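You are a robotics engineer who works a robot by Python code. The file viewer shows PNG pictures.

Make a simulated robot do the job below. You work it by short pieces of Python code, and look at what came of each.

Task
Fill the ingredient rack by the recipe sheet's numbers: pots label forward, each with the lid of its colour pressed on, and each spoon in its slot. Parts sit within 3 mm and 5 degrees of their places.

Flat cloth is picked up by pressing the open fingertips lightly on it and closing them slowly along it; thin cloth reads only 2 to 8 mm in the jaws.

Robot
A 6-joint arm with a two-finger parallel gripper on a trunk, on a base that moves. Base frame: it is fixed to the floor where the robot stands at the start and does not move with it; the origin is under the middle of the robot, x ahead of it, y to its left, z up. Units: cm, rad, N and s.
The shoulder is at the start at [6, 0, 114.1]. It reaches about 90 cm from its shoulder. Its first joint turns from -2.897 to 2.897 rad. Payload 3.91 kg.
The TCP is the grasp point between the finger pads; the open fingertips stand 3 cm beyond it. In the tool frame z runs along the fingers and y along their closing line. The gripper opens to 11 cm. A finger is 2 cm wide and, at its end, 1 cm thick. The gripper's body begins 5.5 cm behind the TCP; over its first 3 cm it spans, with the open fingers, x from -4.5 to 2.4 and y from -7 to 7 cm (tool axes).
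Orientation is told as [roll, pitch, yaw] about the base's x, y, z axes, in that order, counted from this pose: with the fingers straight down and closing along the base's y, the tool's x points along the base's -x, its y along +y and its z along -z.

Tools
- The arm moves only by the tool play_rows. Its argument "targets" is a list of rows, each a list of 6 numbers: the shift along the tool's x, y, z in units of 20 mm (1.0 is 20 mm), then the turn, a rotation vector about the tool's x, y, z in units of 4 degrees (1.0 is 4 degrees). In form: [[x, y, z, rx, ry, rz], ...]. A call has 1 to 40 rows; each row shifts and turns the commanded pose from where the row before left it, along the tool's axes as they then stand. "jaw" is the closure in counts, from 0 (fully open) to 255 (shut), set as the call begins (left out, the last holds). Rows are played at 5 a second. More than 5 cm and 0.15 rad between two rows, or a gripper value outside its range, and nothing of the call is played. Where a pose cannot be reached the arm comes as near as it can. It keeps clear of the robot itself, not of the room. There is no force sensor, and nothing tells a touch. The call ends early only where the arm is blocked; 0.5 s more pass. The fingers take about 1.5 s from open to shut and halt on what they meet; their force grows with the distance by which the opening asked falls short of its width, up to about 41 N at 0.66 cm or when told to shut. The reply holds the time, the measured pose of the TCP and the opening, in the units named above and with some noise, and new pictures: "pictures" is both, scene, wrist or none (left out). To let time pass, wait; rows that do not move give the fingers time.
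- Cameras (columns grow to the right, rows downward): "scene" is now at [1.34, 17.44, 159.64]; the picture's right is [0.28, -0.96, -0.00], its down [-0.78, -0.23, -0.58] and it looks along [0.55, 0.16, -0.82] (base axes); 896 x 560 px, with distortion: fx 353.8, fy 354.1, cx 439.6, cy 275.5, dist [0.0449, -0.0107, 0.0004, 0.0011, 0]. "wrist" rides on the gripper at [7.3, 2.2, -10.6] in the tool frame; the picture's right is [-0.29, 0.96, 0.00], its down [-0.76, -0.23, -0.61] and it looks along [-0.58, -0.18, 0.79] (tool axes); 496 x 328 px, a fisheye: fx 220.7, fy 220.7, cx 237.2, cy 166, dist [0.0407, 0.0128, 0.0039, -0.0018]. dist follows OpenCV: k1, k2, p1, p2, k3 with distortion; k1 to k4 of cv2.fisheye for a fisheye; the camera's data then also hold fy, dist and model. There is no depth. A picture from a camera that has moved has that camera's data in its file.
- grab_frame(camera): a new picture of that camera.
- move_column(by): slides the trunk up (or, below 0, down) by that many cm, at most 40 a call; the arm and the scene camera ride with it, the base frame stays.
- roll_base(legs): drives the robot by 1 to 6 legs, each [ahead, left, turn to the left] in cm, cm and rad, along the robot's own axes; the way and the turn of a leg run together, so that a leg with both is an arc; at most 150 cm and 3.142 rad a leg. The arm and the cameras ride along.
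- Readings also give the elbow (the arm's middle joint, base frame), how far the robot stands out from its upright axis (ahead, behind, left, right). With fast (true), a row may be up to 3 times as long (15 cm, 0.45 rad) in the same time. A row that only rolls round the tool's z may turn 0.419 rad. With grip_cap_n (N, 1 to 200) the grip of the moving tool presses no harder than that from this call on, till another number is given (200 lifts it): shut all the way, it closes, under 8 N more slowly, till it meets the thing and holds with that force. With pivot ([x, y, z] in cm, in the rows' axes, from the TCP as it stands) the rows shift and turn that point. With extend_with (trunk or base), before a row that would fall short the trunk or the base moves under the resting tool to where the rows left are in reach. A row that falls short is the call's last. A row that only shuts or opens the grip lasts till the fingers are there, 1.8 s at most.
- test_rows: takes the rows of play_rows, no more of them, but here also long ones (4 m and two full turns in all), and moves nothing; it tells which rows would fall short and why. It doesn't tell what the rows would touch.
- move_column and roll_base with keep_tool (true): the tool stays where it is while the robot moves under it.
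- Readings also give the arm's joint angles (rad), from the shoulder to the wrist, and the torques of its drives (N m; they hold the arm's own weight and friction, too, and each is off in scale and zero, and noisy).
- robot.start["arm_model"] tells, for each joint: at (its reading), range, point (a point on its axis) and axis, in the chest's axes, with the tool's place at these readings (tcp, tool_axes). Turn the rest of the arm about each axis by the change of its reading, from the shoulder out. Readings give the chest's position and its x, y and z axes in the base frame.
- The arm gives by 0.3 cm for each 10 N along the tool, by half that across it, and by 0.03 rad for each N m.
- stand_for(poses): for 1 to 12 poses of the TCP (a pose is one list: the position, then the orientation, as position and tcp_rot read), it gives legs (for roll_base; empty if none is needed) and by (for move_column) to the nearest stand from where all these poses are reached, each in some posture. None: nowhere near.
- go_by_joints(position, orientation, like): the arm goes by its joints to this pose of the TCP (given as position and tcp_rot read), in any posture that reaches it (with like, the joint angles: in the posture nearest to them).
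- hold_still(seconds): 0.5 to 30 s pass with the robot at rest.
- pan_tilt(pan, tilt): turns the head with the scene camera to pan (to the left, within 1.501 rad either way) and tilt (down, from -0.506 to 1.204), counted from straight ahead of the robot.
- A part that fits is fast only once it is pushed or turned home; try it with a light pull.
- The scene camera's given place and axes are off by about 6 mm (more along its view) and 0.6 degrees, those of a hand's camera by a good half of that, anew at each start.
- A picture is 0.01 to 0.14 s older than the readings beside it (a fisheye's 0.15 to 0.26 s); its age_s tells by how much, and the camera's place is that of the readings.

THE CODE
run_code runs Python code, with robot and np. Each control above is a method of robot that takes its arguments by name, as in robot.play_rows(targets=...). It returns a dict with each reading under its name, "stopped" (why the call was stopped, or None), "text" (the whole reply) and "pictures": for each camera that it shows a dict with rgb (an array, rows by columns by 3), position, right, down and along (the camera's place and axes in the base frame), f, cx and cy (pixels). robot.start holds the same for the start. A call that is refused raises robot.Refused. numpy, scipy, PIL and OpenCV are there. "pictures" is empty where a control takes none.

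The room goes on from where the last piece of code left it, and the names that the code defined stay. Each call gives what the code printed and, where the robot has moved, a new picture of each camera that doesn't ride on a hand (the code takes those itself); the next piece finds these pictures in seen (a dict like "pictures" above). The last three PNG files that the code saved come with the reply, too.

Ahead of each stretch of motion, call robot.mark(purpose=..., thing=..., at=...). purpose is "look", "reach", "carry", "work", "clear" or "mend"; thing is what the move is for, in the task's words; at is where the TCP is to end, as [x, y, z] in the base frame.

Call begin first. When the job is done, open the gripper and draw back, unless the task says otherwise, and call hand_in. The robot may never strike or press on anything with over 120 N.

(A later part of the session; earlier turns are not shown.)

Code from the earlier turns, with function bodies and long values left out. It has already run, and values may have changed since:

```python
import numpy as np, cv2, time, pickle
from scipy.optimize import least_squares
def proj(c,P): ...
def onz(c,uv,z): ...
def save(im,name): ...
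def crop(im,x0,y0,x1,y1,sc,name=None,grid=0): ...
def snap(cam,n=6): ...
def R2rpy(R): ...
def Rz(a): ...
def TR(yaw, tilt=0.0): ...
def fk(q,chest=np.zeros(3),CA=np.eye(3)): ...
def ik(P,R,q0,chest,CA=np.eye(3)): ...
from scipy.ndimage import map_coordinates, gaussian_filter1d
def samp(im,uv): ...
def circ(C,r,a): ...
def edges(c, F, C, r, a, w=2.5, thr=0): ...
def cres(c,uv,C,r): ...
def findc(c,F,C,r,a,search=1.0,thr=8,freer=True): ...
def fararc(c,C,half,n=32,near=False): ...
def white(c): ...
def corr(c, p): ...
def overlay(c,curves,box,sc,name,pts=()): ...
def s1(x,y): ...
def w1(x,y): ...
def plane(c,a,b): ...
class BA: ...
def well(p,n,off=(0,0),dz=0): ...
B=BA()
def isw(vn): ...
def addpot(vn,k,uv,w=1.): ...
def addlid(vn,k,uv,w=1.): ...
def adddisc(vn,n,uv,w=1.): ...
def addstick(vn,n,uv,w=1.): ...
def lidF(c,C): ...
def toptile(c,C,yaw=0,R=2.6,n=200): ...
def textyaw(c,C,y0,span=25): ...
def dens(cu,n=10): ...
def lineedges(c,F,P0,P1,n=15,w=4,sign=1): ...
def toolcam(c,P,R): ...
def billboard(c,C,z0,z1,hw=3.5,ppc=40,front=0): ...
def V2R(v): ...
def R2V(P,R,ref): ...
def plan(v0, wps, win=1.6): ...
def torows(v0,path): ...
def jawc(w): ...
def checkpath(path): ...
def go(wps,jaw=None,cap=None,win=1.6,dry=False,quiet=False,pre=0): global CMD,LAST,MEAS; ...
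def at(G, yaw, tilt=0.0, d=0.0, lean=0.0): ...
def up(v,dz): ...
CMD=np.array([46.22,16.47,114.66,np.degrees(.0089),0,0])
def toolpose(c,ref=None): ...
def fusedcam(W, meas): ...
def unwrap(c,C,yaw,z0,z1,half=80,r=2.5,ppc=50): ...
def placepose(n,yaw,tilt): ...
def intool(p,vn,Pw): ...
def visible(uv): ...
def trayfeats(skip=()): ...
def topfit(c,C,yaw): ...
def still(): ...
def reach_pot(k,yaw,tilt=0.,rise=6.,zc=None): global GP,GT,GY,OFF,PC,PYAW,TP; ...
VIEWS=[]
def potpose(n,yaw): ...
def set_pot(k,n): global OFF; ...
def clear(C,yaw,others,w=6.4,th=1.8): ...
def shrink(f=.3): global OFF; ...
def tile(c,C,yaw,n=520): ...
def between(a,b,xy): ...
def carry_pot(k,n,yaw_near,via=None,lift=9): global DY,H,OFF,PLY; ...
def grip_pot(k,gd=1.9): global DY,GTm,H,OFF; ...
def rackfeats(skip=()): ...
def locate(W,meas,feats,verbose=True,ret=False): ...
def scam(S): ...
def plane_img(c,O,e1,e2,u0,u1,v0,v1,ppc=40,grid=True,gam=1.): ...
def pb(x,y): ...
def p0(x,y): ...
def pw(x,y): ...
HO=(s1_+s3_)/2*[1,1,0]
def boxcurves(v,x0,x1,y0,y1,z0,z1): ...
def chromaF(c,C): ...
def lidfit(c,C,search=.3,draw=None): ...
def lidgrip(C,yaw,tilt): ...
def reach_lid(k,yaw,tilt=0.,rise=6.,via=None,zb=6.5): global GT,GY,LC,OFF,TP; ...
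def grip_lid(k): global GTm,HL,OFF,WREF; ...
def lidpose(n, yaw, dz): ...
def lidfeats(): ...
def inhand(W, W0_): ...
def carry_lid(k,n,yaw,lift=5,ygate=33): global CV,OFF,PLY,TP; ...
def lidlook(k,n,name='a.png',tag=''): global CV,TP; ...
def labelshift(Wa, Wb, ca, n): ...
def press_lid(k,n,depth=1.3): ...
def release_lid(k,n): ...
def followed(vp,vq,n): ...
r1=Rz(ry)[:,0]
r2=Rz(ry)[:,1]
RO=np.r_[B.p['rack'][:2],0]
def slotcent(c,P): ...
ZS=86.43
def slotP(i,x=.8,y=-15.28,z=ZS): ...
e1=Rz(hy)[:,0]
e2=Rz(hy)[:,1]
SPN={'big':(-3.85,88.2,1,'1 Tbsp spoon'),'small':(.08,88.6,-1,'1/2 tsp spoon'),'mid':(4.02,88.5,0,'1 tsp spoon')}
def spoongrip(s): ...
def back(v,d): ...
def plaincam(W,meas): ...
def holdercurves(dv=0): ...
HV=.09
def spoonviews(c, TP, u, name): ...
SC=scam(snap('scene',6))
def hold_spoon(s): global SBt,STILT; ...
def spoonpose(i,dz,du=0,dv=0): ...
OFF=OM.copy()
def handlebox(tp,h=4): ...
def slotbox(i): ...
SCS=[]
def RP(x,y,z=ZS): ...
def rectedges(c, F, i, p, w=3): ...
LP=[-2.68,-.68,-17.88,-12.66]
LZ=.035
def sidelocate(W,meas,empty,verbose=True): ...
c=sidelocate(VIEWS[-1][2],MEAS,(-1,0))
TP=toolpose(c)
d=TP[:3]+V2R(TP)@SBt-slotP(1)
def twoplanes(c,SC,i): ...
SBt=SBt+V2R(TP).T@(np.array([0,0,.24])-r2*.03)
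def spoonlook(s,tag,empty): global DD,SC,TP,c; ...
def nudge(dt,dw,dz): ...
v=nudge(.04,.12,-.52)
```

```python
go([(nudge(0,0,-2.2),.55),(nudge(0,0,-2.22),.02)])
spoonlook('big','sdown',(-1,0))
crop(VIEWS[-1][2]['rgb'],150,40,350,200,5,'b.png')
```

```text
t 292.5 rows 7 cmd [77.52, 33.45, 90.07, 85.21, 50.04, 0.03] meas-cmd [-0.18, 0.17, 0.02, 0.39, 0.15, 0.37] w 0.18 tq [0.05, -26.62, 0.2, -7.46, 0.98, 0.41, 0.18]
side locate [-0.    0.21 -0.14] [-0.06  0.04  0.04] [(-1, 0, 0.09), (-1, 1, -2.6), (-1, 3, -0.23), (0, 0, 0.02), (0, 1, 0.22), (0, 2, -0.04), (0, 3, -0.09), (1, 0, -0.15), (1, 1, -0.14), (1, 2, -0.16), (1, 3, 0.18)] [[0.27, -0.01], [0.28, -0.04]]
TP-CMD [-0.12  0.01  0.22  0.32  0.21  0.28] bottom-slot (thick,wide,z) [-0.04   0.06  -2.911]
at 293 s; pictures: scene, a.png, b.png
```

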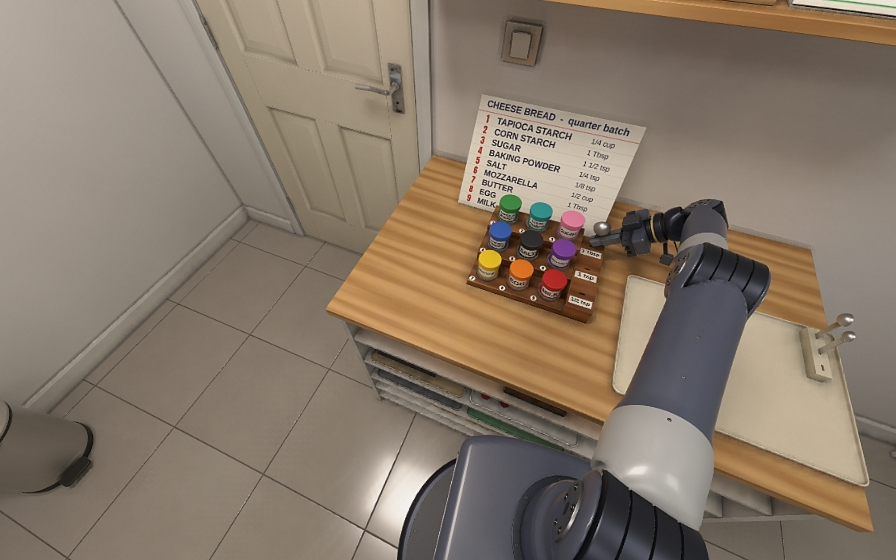

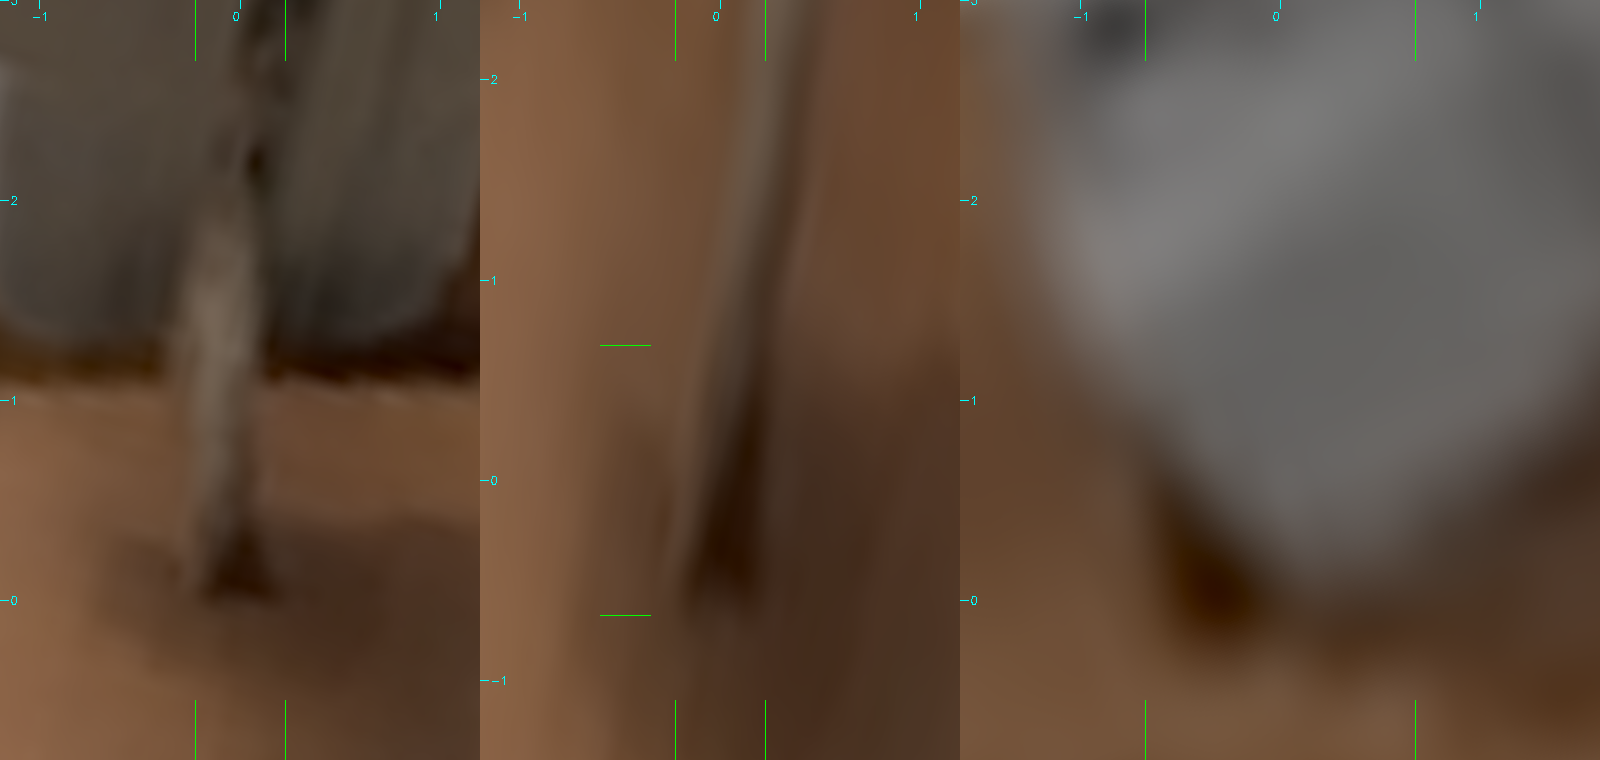

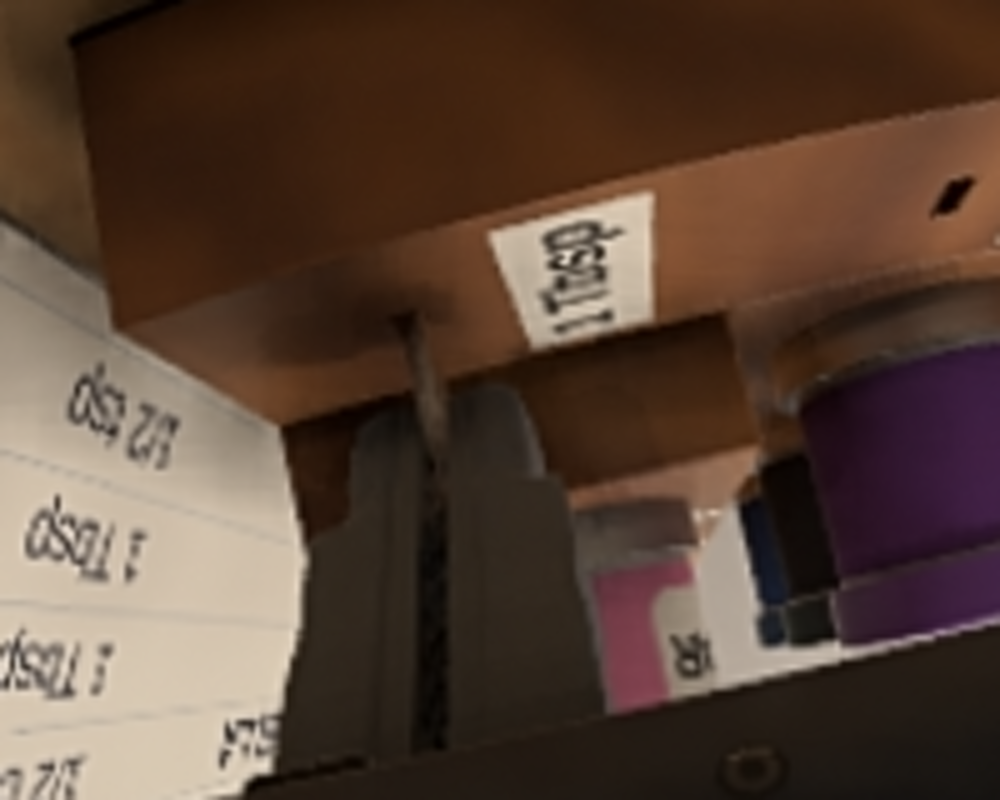

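```python
robot.mark(purpose='work',thing='press the 1 Tbsp spoon home',at=nudge(0,0,-.9)[:3].round(1).tolist())
go([(nudge(.03,-.03,-.9),.35),(nudge(.03,-.03,-.92),.02)])
spoonlook('big','sdown',(-1,0))
```

```text
t 293.8 rows 6 cmd [77.55, 33.42, 89.15, 85.21, 50.04, 0.03] meas-cmd [-0.01, 0.23, 0.98, 0.34, 0.95, 0.14] w 0.18 tq [0.74, -17.59, 0.29, -4.02, -1.55, -1.61, -0.04]
side locate [-0.07 -0.02 -0.22] [0.07 0.03 0.02] [(-1, 0, -0.09), (-1, 1, 0.13), (-1, 3, 0.03), (0, 0, -0.1), (0, 1, 0.1), (0, 2, -0.17), (0, 3, -0.02), (1, 0, -0.22), (1, 1, -0.12), (1, 3, 0.16)] [[0.11, -0.08], [0.33, -0.12]]
TP-CMD [-0.08 -0.08  0.9   0.27  0.88  0.03] bottom-slot (thick,wide,z) [ 0.013  0.017 -3.134]
at 294 s; pictures: scene, a.png
```

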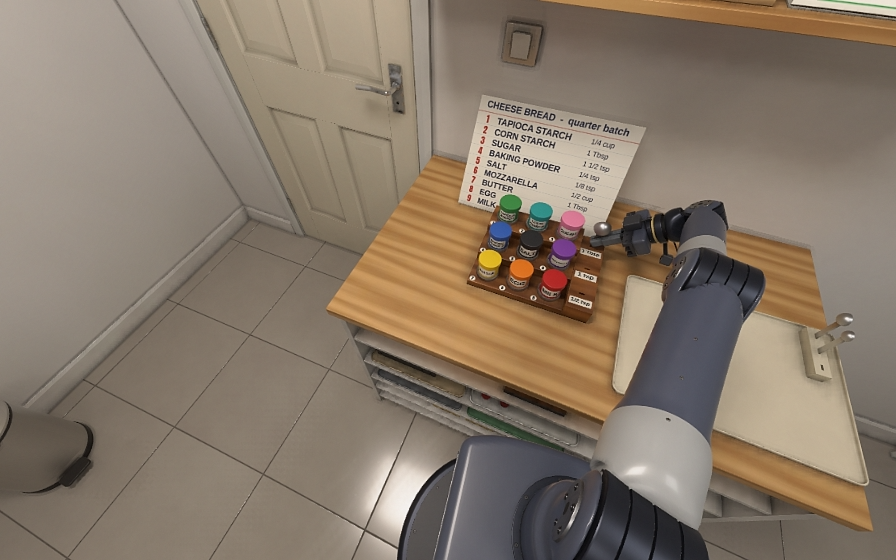

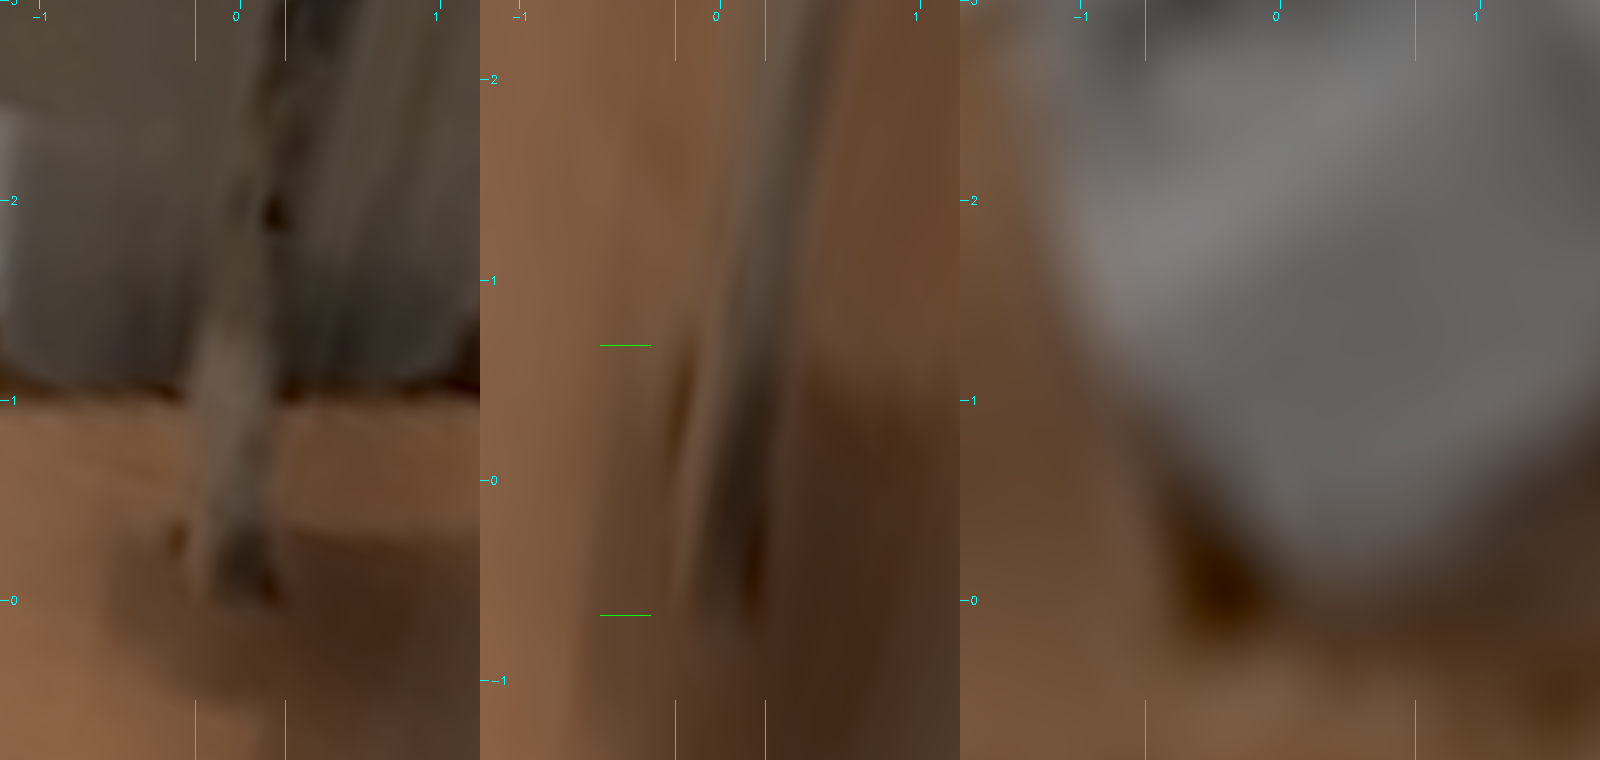

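```python
SPN['small']=(.08,88.25,-1,'1/2 tsp spoon'); SPN['mid']=(4.02,88.25,0,'1 tsp spoon')
def leave_spoon(s,ease):
    robot.mark(purpose='clear',thing=SPN[s][3],at=back(CMD,6)[:3].round(1).tolist())
    go([(up(CMD,ease),.6)],quiet=True); go([],jaw=jawc(5.2))
    W=snap('wrist',6); VIEWS.append(('sset',s,W,MEAS.copy(),plaincam(W,MEAS))); crop(W['rgb'],130,30,380,200,4.5,'c.png')
def reach_spoon(s):
    global OFF,TP,c
    OFF=np.array([-.1,.04,0,-.2,-.05,-.15]); g=spoongrip(s)
    robot.mark(purpose='reach',thing=SPN[s][3],at=g[:3].round(1).tolist())
    go([(back(CMD,6.5),2.2),(back(g-OFF,8.5),4.7),(back(g-OFF,3.5),2.),(back(g-OFF,3.45),.03)])
    W=snap('wrist',6); c=plaincam(W,MEAS); VIEWS.append(('shover',s,W,MEAS.copy(),c)); TP=toolpose(c); print((TP-CMD).round(2)); u=SPN[s][0]
    a=plane_img(c,HO+[0,0,84.57],-e2,e1,-2.5,2.5,u-6.5,u+1,100,gam=1.3)
    b=plane_img(c,HO-5.87*e1,-e2,[0,0,1],-2.5,2.5,80.5,88,100,gam=1.3)
    d=plane_img(c,HO+u*e1,-e2,[0,0,1],-2.5,2.5,84,91.5,100,gam=1.3)
    save(np.hstack([a,b,d]),'a.png')
leave_spoon('big',.72)
reach_spoon('small')
SC=scam(snap('scene',6)); crop(SC['rgb'],455,180,635,330,6,'b.png')
```

```text
t 296.3 rows 1 cmd [77.55, 33.42, 89.87, 85.21, 50.04, 0.03] meas-cmd [-0.04, 0.26, 0.06, 0.05, -0.02, 0.08] w 5.15 tq [0.33, -26.14, 0.52, -7.54, 0.89, 0.48, 0.17]
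t 300.9 rows 20 cmd [58.91, -12.76, 91.78, -5.5, 50.05, 0.15] meas-cmd [-0.07, 0.09, -0.07, -0.57, 0.03, -0.49] w 5.15 tq [0.0, -24.74, 0.3, -6.24, 0.59, 0.34, 0.13]
[-0.03  0.04 -0.13 -0.55  0.   -0.58]
at 301 s; pictures: scene, c.png, a.png, b.png
```

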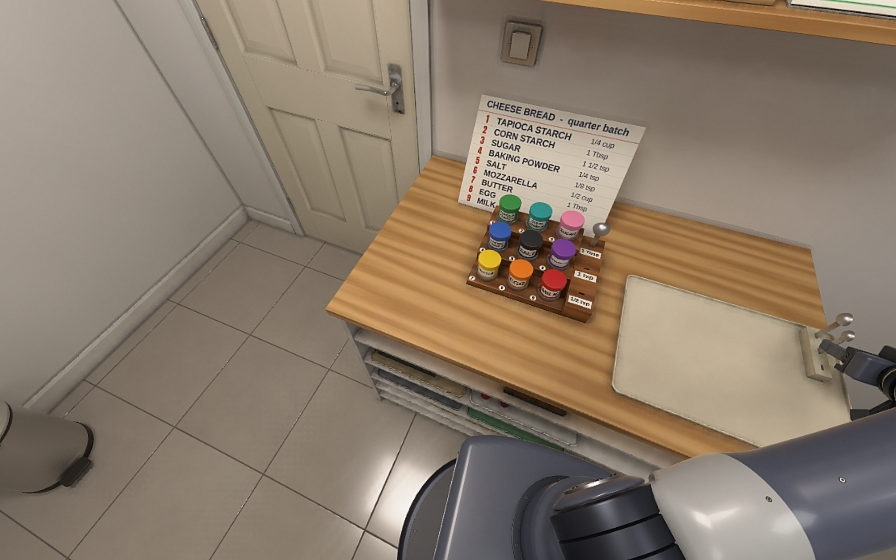

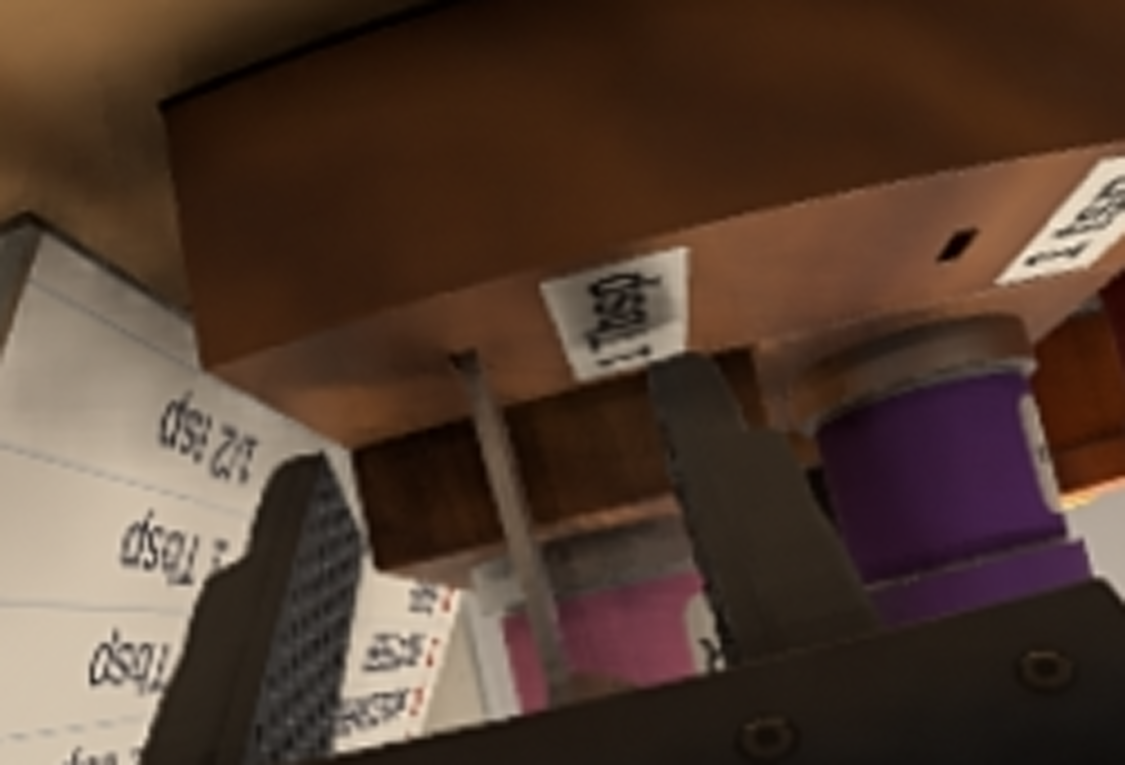

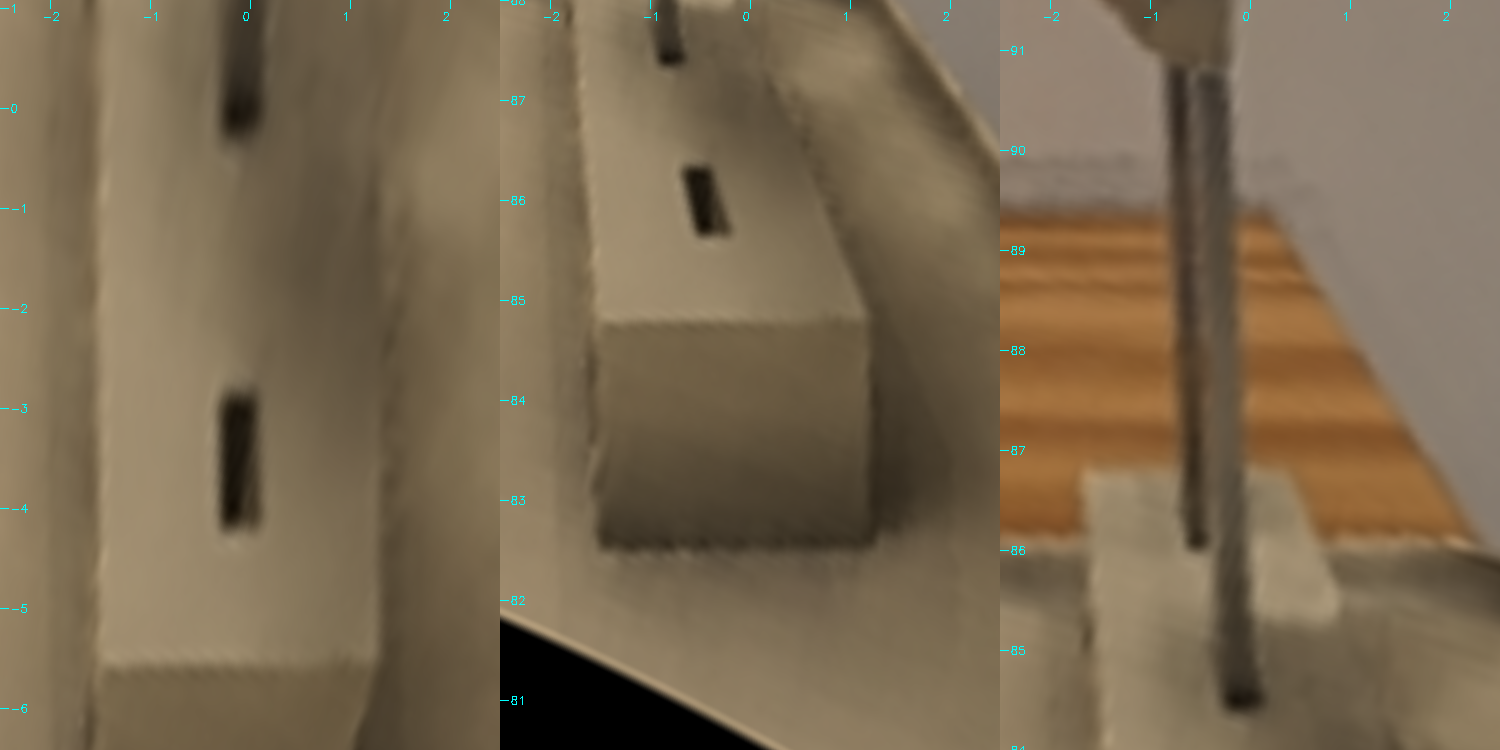

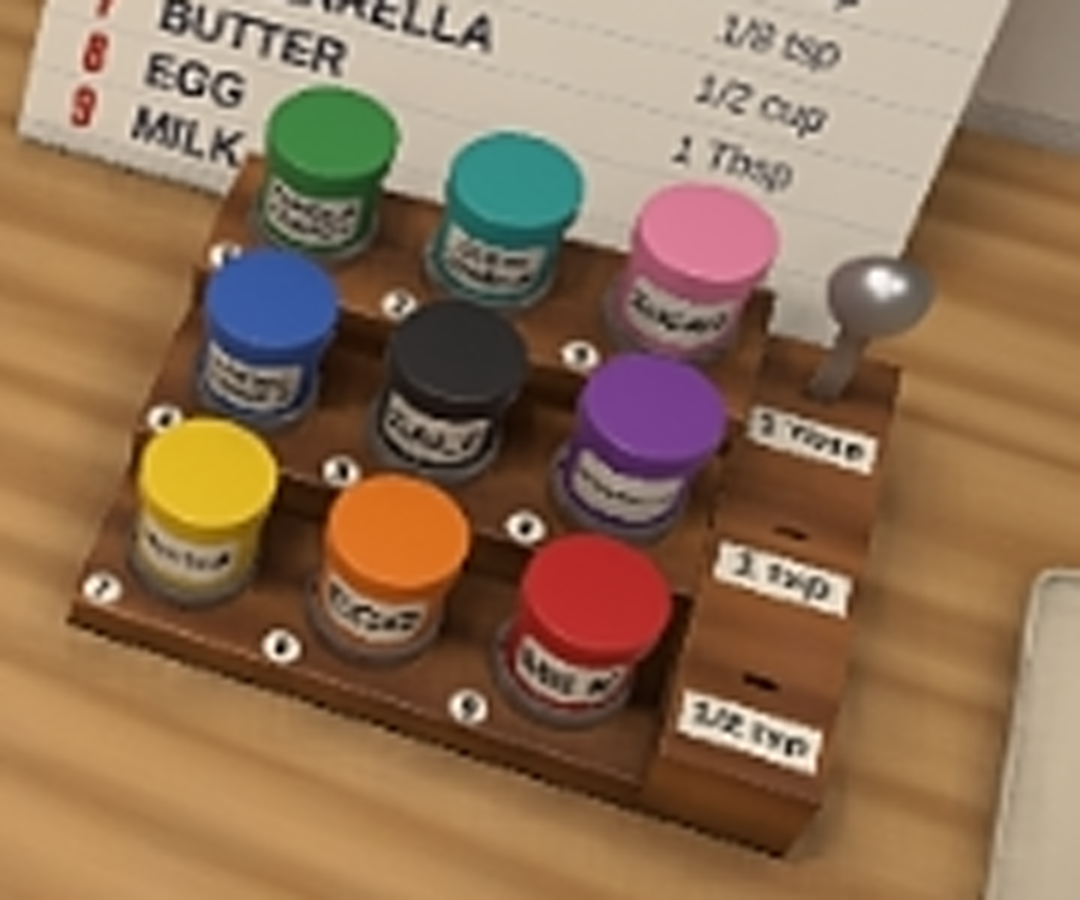

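```python
def grip_spoon(s):
    global OFF,TP,c
    OFF=np.array([-.12,.07,-.1,-.55,0,-.5]); g=spoongrip(s)
    go([(g-OFF,1.3),(g-OFF+[0,0,-.01,0,0,0],.01)],jaw=jawc(3.6))
    W=snap('wrist',4); c=plaincam(W,MEAS); VIEWS.append(('spre',s,W,MEAS.copy(),c)); TP=toolpose(c); print((TP-CMD).round(2)); i1=spoonviews(c,TP,0,None)
    go([],jaw=255,cap=40,pre=1)
    W=snap('wrist',6); c=plaincam(W,MEAS); VIEWS.append(('sgrip',s,W,MEAS.copy(),c)); TP=toolpose(c); print((TP-CMD).round(2))
    SC=scam(snap('scene',6)); u=SPN[s][0]
    save(np.hstack([i1,spoonviews(c,TP,0,None),plane_img(SC,HO+e2*.09,e1,[0,0,1],u-3.5,u+3.5,84,95,80)]),'a.png')
grip_spoon('small')
```

```text
t 302.4 rows 6 cmd [61.56, -13.05, 89.66, -5.15, 50.0, 0.5] meas-cmd [-0.1, 0.18, -0.12, -0.52, 0.13, -0.5] w 3.57 tq [-0.13, -25.36, 0.35, -6.32, 0.65, 0.19, 0.11]
[-0.05  0.11 -0.14 -0.58  0.16 -0.56]
t 303.6 rows 2 cmd [61.56, -13.05, 89.66, -5.15, 50.0, 0.5] meas-cmd [-0.12, 0.18, -0.12, -0.46, 0.19, -0.5] w 0.18 tq [0.1, -25.02, 0.33, -6.47, 0.52, 0.26, 0.16]
[-0.07  0.11 -0.14 -0.59  0.18 -0.6 ]
at 304 s; pictures: scene, a.png
```

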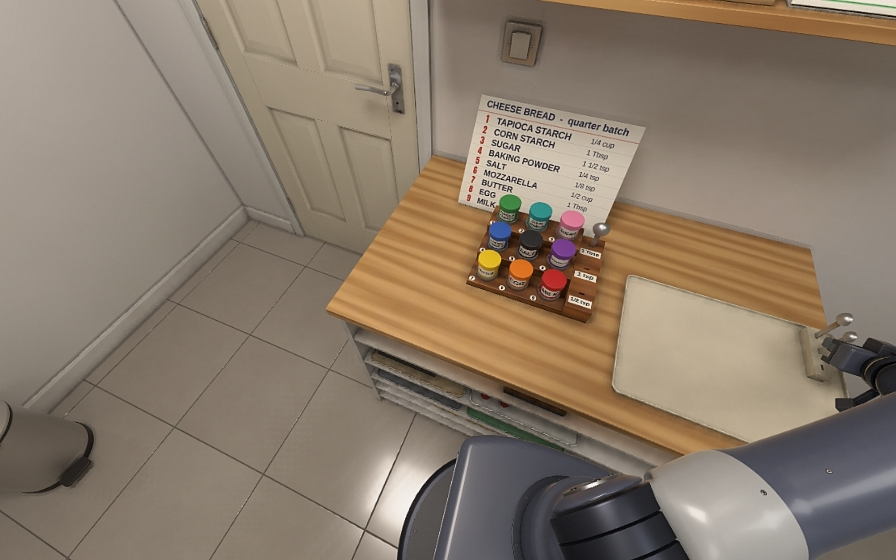

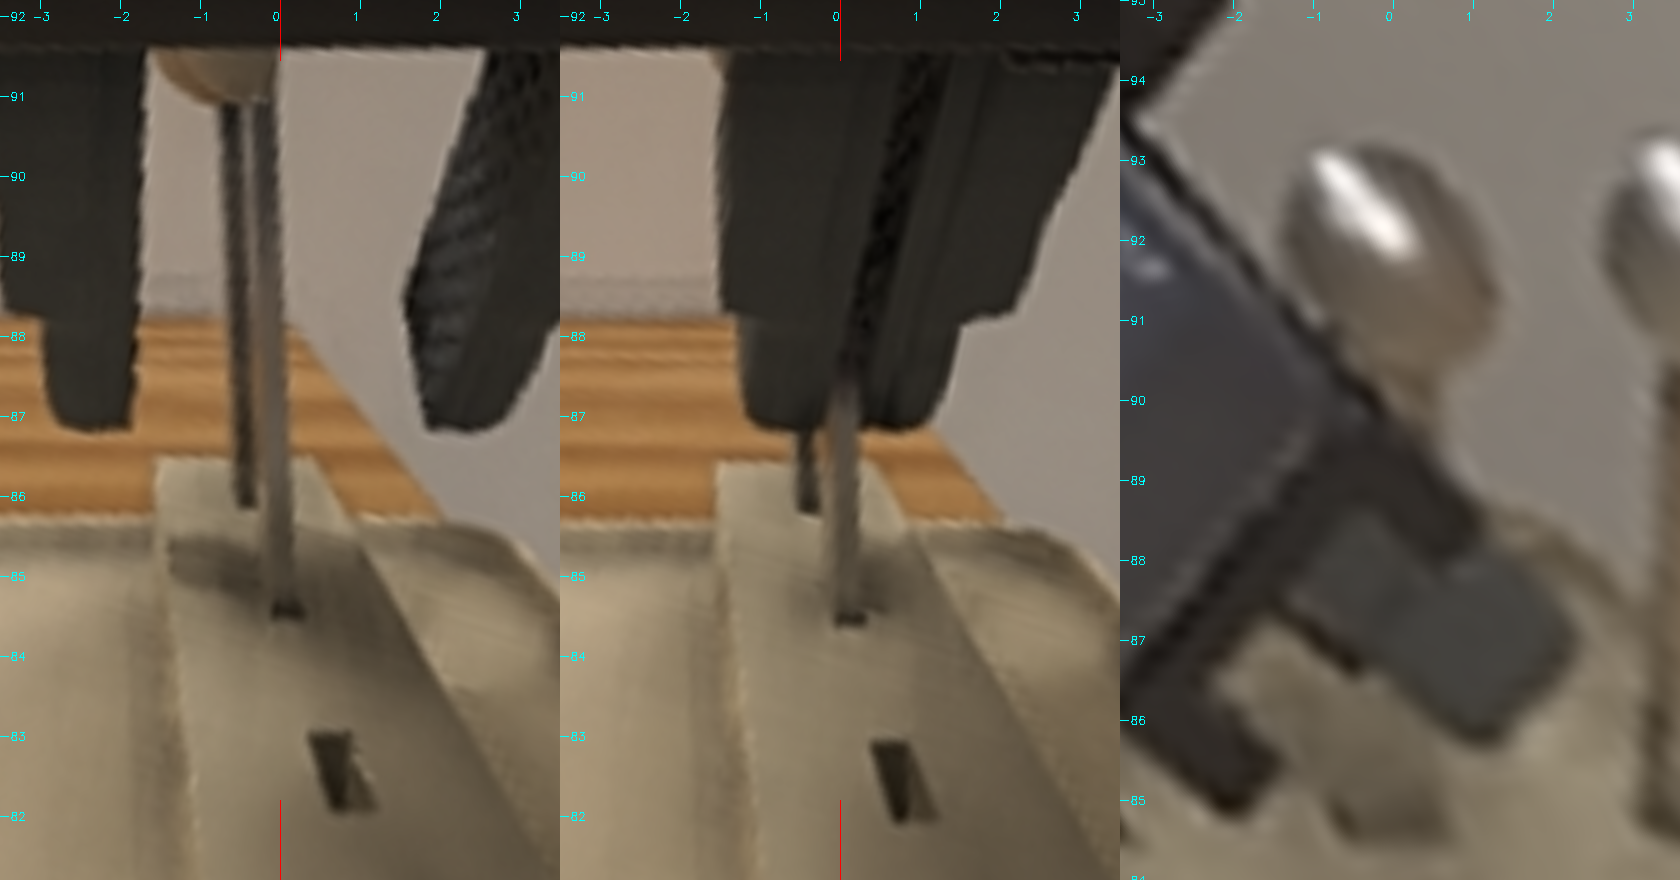

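```python
def hold_spoon(s):
    global SBt,STILT
    tp=(toolpose(VIEWS[-1][4])+toolpose(VIEWS[-2][4]))/2
    SBt=V2R(tp).T@(HO+e1*(SPN[s][0]-.03)+e2*HV+[0,0,82.54]-tp[:3]); print('bottom in tool',SBt.round(2)); SBt[1]=0; STILT=tp[4]
def carry_spoon(s,empty):
    global OFF
    i=SPN[s][2]; hold_spoon(s); OFF=np.array([-.1,-.04,.12,.2,.15,.2]); h=spoonpose(i,.42)-OFF
    robot.mark(purpose='carry',thing=SPN[s][3]+' to its slot',at=spoonpose(i,-3)[:3].round(1).tolist())
    go([(up(CMD,2.6),1.),(up(CMD,7),2.5),(up(h,3),4.5),(h,1.1),(up(h,-.03),.015)])
    spoonlook(s,'sover',empty)
carry_spoon('small',(0,))
crop(VIEWS[-1][2]['rgb'],0,0,496,260,2.6,'b.png',20)
```

```text
bottom in tool [ 4.41 -0.05  5.61]
t 308.7 rows 22 cmd [61.63, 34.94, 93.68, 85.01, 50.02, -0.2] meas-cmd [-0.05, 0.1, -0.17, 0.13, -0.0, 0.37] w 0.18 tq [-0.03, -21.28, 0.26, -4.99, 0.7, 0.84, 0.13]
side locate [-0.    0.14 -0.01] [-0.06 -0.01  0.  ] [(-1, 0, -0.06), (-1, 1, 0.17), (-1, 2, -0.05), (-1, 3, -0.2), (0, 0, -0.13), (0, 1, 0.08), (0, 2, -0.02), (0, 3, 0.06), (1, 0, -0.11), (1, 1, 0.03), (1, 2, 0.01), (1, 3, -0.09)] [[-0.13, -0.1]]
TP-CMD [-0.05  0.04  0.04  0.09  0.07  0.33] bottom-slot (thick,wide,z) [0.06  0.077 0.309]
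at 309 s; pictures: scene, a.png, b.png
```

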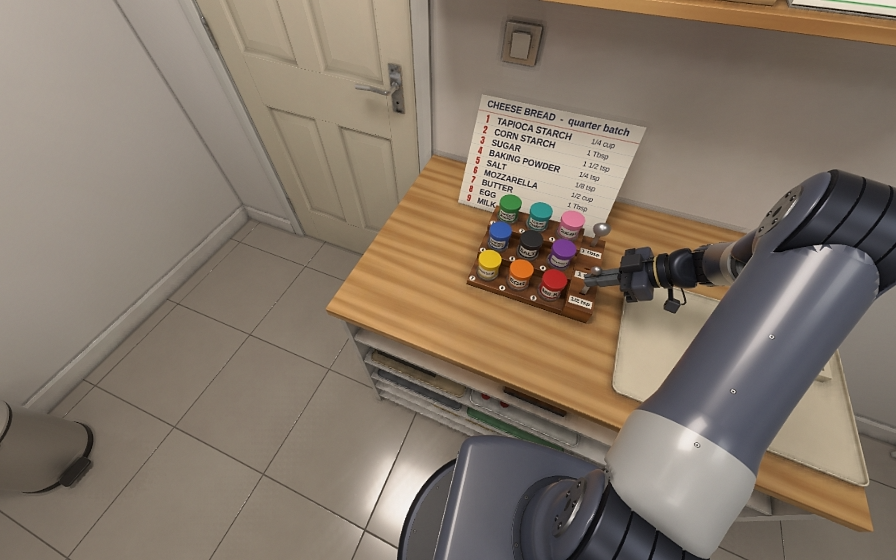

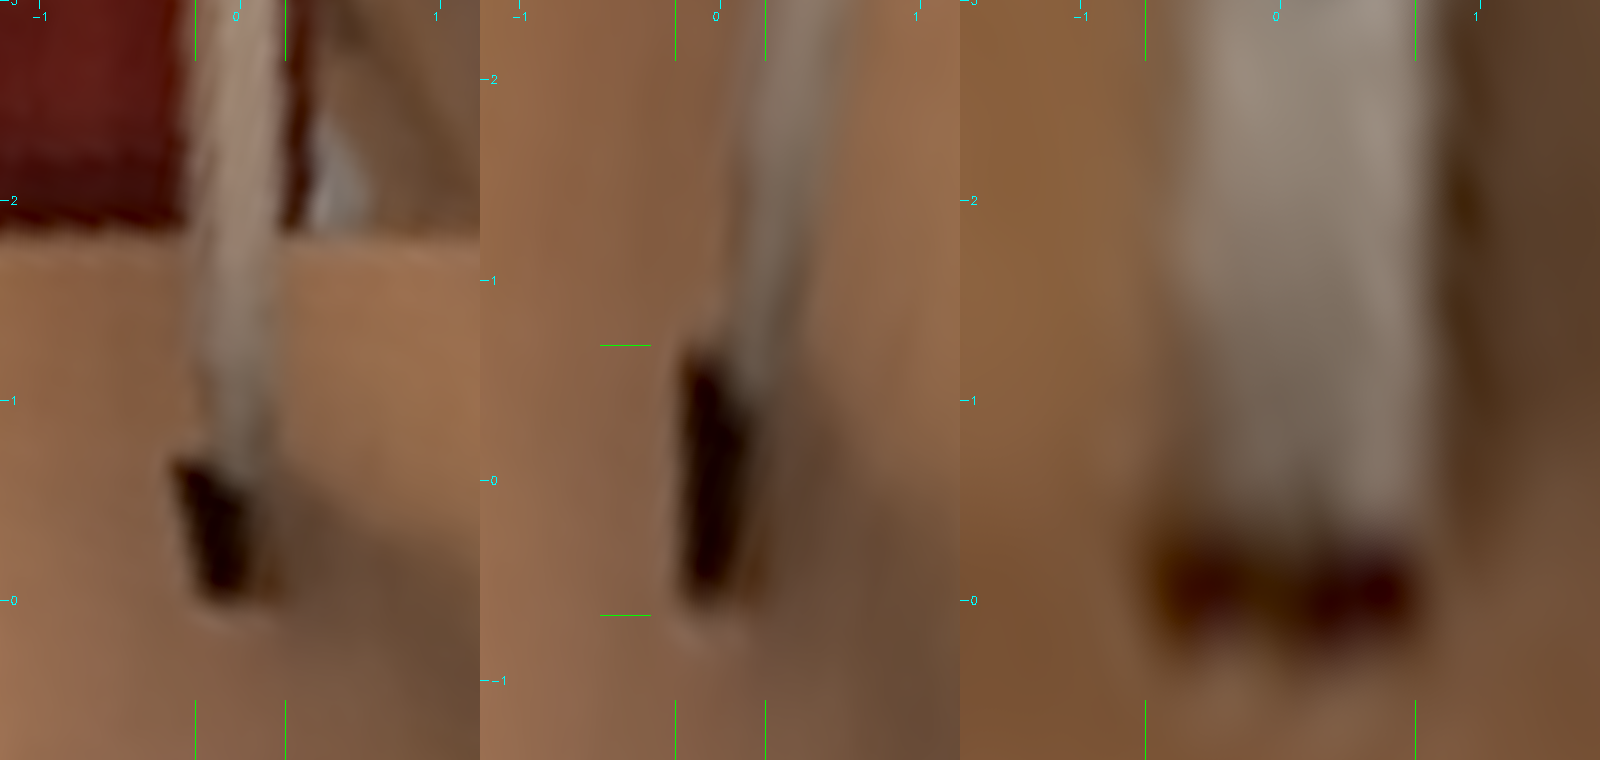

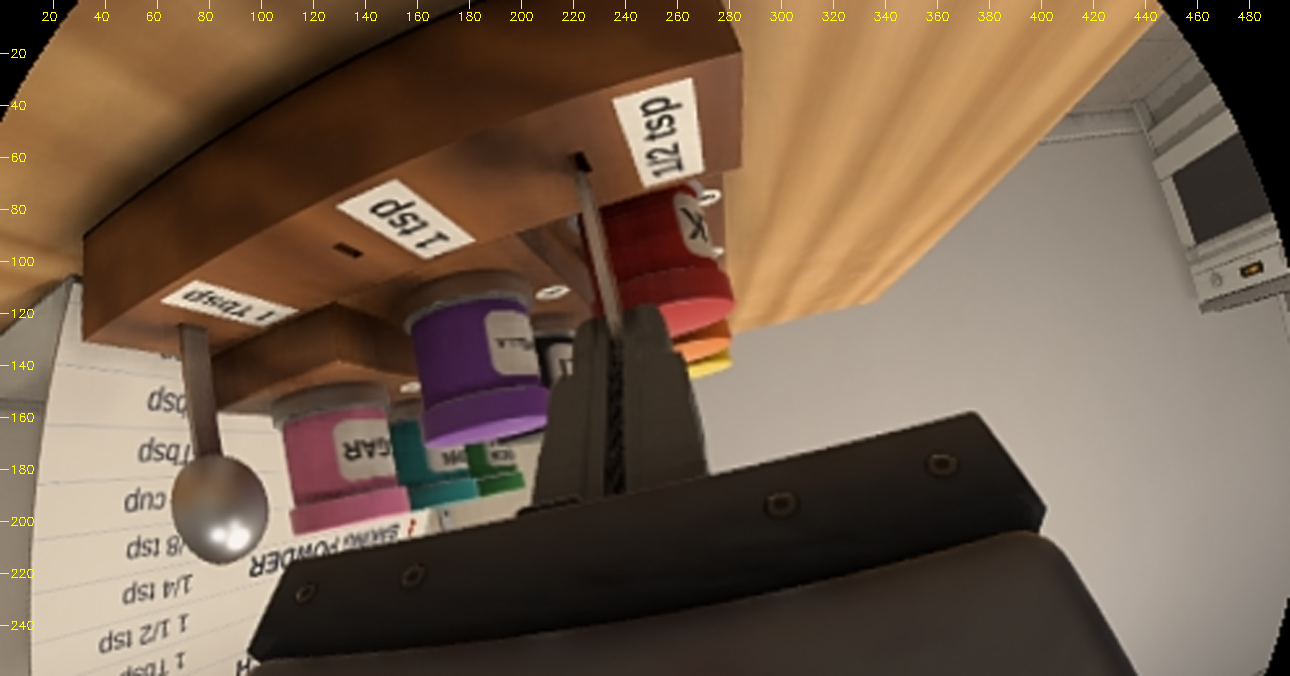

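```python
def sceneoff(SC,i,thick,z0=.9,z1=2.1):
    # label edges give the sideways zero; then the handle's edges in the plane of its front face
    u=-4+(np.arange(400)+.5)/50
    im=plane_img(SC,RP(8*i-1.68,-15.27,ZS+LZ),-r2,r1,-4,4,-.7,.7,50,grid=False).astype(float).min(2); p=np.percentile(im,75,axis=0); g=gaussian_filter1d(p,3,order=1)
    l=u[50+g[50:90].argmax()]; rr=u[310+g[310:350].argmin()]; zero=(l+rr)/2
    u=-1.6+(np.arange(320)+.5)/100
    im=plane_img(SC,slotP(i)+r1*(thick-.15),-r2,[0,0,1],-1.6,1.6,z0,z1,100,grid=False).astype(float); p=im[...,2].mean(0); g=gaussian_filter1d(p,4,order=1)
    a=u[g[:160].argmax()]; b=u[160+g[160:].argmin()]; q=np.clip(p-np.linspace(p[:30].mean(),p[-30:].mean(),320),0,None)
    return dict(zero=round(zero,3),labelw=round(rr-l,2),left=round(a,2),right=round(b,2),mid=round((a+b)/2-zero,3),cent=round((q*u).sum()/q.sum()-zero,3))
for (tag,s,S),th in zip(SCS,(-.05,.07,0,0,0,.06)):
    if tag!='sdown': print(tag,s,sceneoff(S,SPN[s][2],th))
S=SCS[-1][2]; print(sceneoff(S,-1,.06,.6,1.4),sceneoff(S,-1,.06,2,3))
```

```text
sover big {'zero': np.float64(0.03), 'labelw': np.float64(5.2), 'left': np.float64(-0.43), 'right': np.float64(0.75), 'mid': np.float64(0.13), 'cent': np.float64(0.09)}
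smouth big {'zero': np.float64(0.04), 'labelw': np.float64(5.18), 'left': np.float64(-0.74), 'right': np.float64(0.55), 'mid': np.float64(-0.13), 'cent': np.float64(-0.129)}
sin big {'zero': np.float64(0.05), 'labelw': np.float64(5.16), 'left': np.float64(-0.64), 'right': np.float64(0.64), 'mid': np.float64(-0.045), 'cent': np.float64(-0.047)}
sover small {'zero': np.float64(0.03), 'labelw': np.float64(5.24), 'left': np.float64(-0.45), 'right': np.float64(0.73), 'mid': np.float64(0.11), 'cent': np.float64(0.08)}
{'zero': np.float64(0.03), 'labelw': np.float64(5.24), 'left': np.float64(-0.31), 'right': np.float64(0.73), 'mid': np.float64(0.185), 'cent': np.float64(0.173)} {'zero': np.float64(0.03), 'labelw': np.float64(5.24), 'left': np.float64(-0.4), 'right': np.float64(0.73), 'mid': np.float64(0.135), 'cent': np.float64(0.069)}
at 309 s; pictures: none, as the robot has not moved
```

```python
SBt=SBt+V2R(TP).T@(-r2*(.155+.077)); SBt[1]=0
v=nudge(-.045,.16,-.08); go([(v,.15),(up(v,-.01),.01)])
spoonlook('small','smouth',(0,)); print(sceneoff(SC,-1,DD[0]))
```

```text
t 309.6 rows 4 cmd [61.6, 35.1, 93.59, 85.01, 50.02, -0.2] meas-cmd [0.12, 0.08, 0.12, 0.19, 0.06, 0.31] w 0.18 tq [-0.34, -21.91, 0.44, -4.77, 0.67, 0.67, 0.13]
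side locate [ 0.01 -0.01 -0.2 ] [ 0.02 -0.04 -0.02] [(-1, 0, 0.03), (-1, 1, 0.21), (-1, 3, 0.04), (0, 0, -0.17), (0, 1, 0.07), (0, 2, 0.15), (0, 3, 0.11), (1, 0, -0.18), (1, 1, 0.01), (1, 2, 0.21), (1, 3, 0.04)] []
TP-CMD [-0.   -0.11  0.06  0.11 -0.01  0.3 ] bottom-slot (thick,wide,z) [ 0.067 -0.154  0.232]
{'zero': np.float64(0.01), 'labelw': np.float64(5.24), 'left': np.float64(-0.54), 'right': np.float64(0.52), 'mid': np.float64(-0.015), 'cent': np.float64(-0.087)}
at 310 s; pictures: scene, a.png
```

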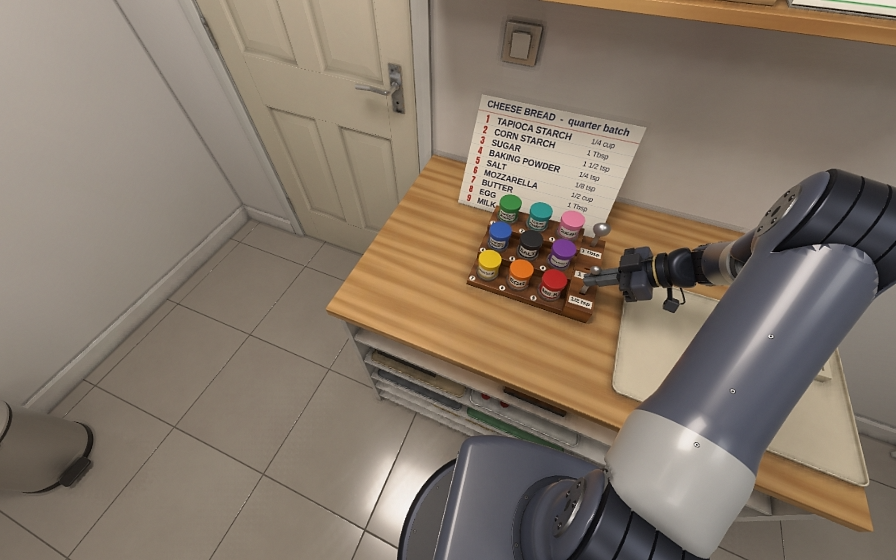

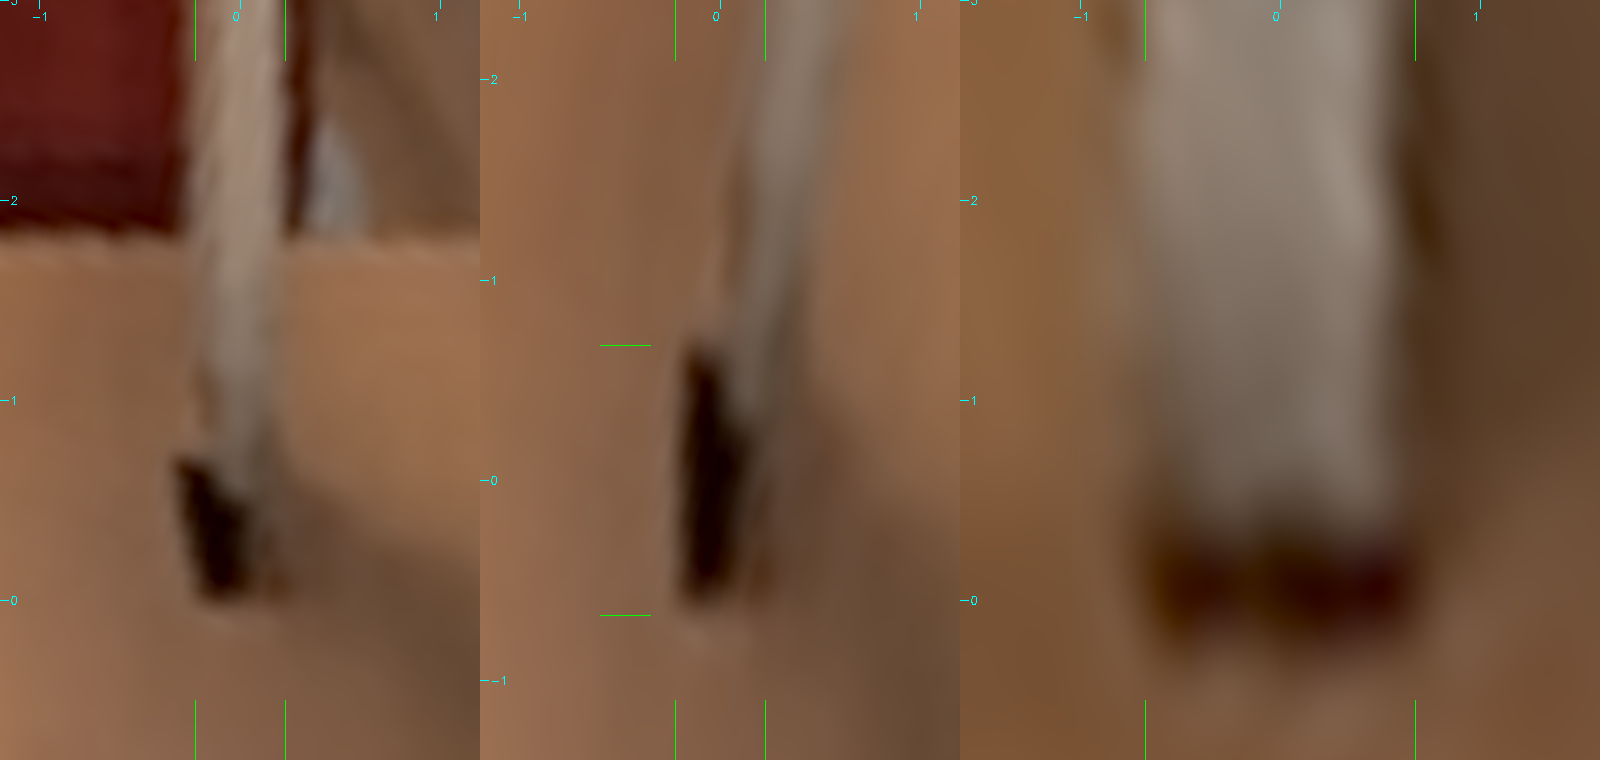

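```python
go([(nudge(-.05,0,-.12),.12),(nudge(-.05,0,-1.0),.35),(nudge(-.05,0,-1.02),.02)]); spoonlook('small','sin',(0,))
print(sceneoff(SC,-1,DD[0]))
```

```text
t 311.2 rows 7 cmd [61.55, 35.11, 92.57, 85.01, 50.02, -0.2] meas-cmd [0.12, 0.06, 0.02, 0.13, -0.12, 0.43] w 0.18 tq [-0.7, -20.89, 0.32, -4.64, 0.75, 0.95, 0.15]
side locate [ 0.07  0.1  -0.19] [-0.03  0.   -0.  ] [(-1, 0, 0.01), (-1, 1, 0.24), (-1, 2, 0.06), (-1, 3, -0.09), (0, 0, -0.2), (0, 1, -0.1), (0, 2, 0.09), (0, 3, 0.05), (1, 0, -0.23), (1, 1, 0.11), (1, 2, 0.16), (1, 3, 0.08)] []
TP-CMD [ 0.05 -0.1   0.12  0.12 -0.11  0.37] bottom-slot (thick,wide,z) [ 0.081 -0.154 -0.721]
{'zero': np.float64(0.01), 'labelw': np.float64(5.24), 'left': np.float64(-0.46), 'right': np.float64(0.57), 'mid': np.float64(0.05), 'cent': np.float64(-0.046)}
at 311 s; pictures: scene, a.png
```

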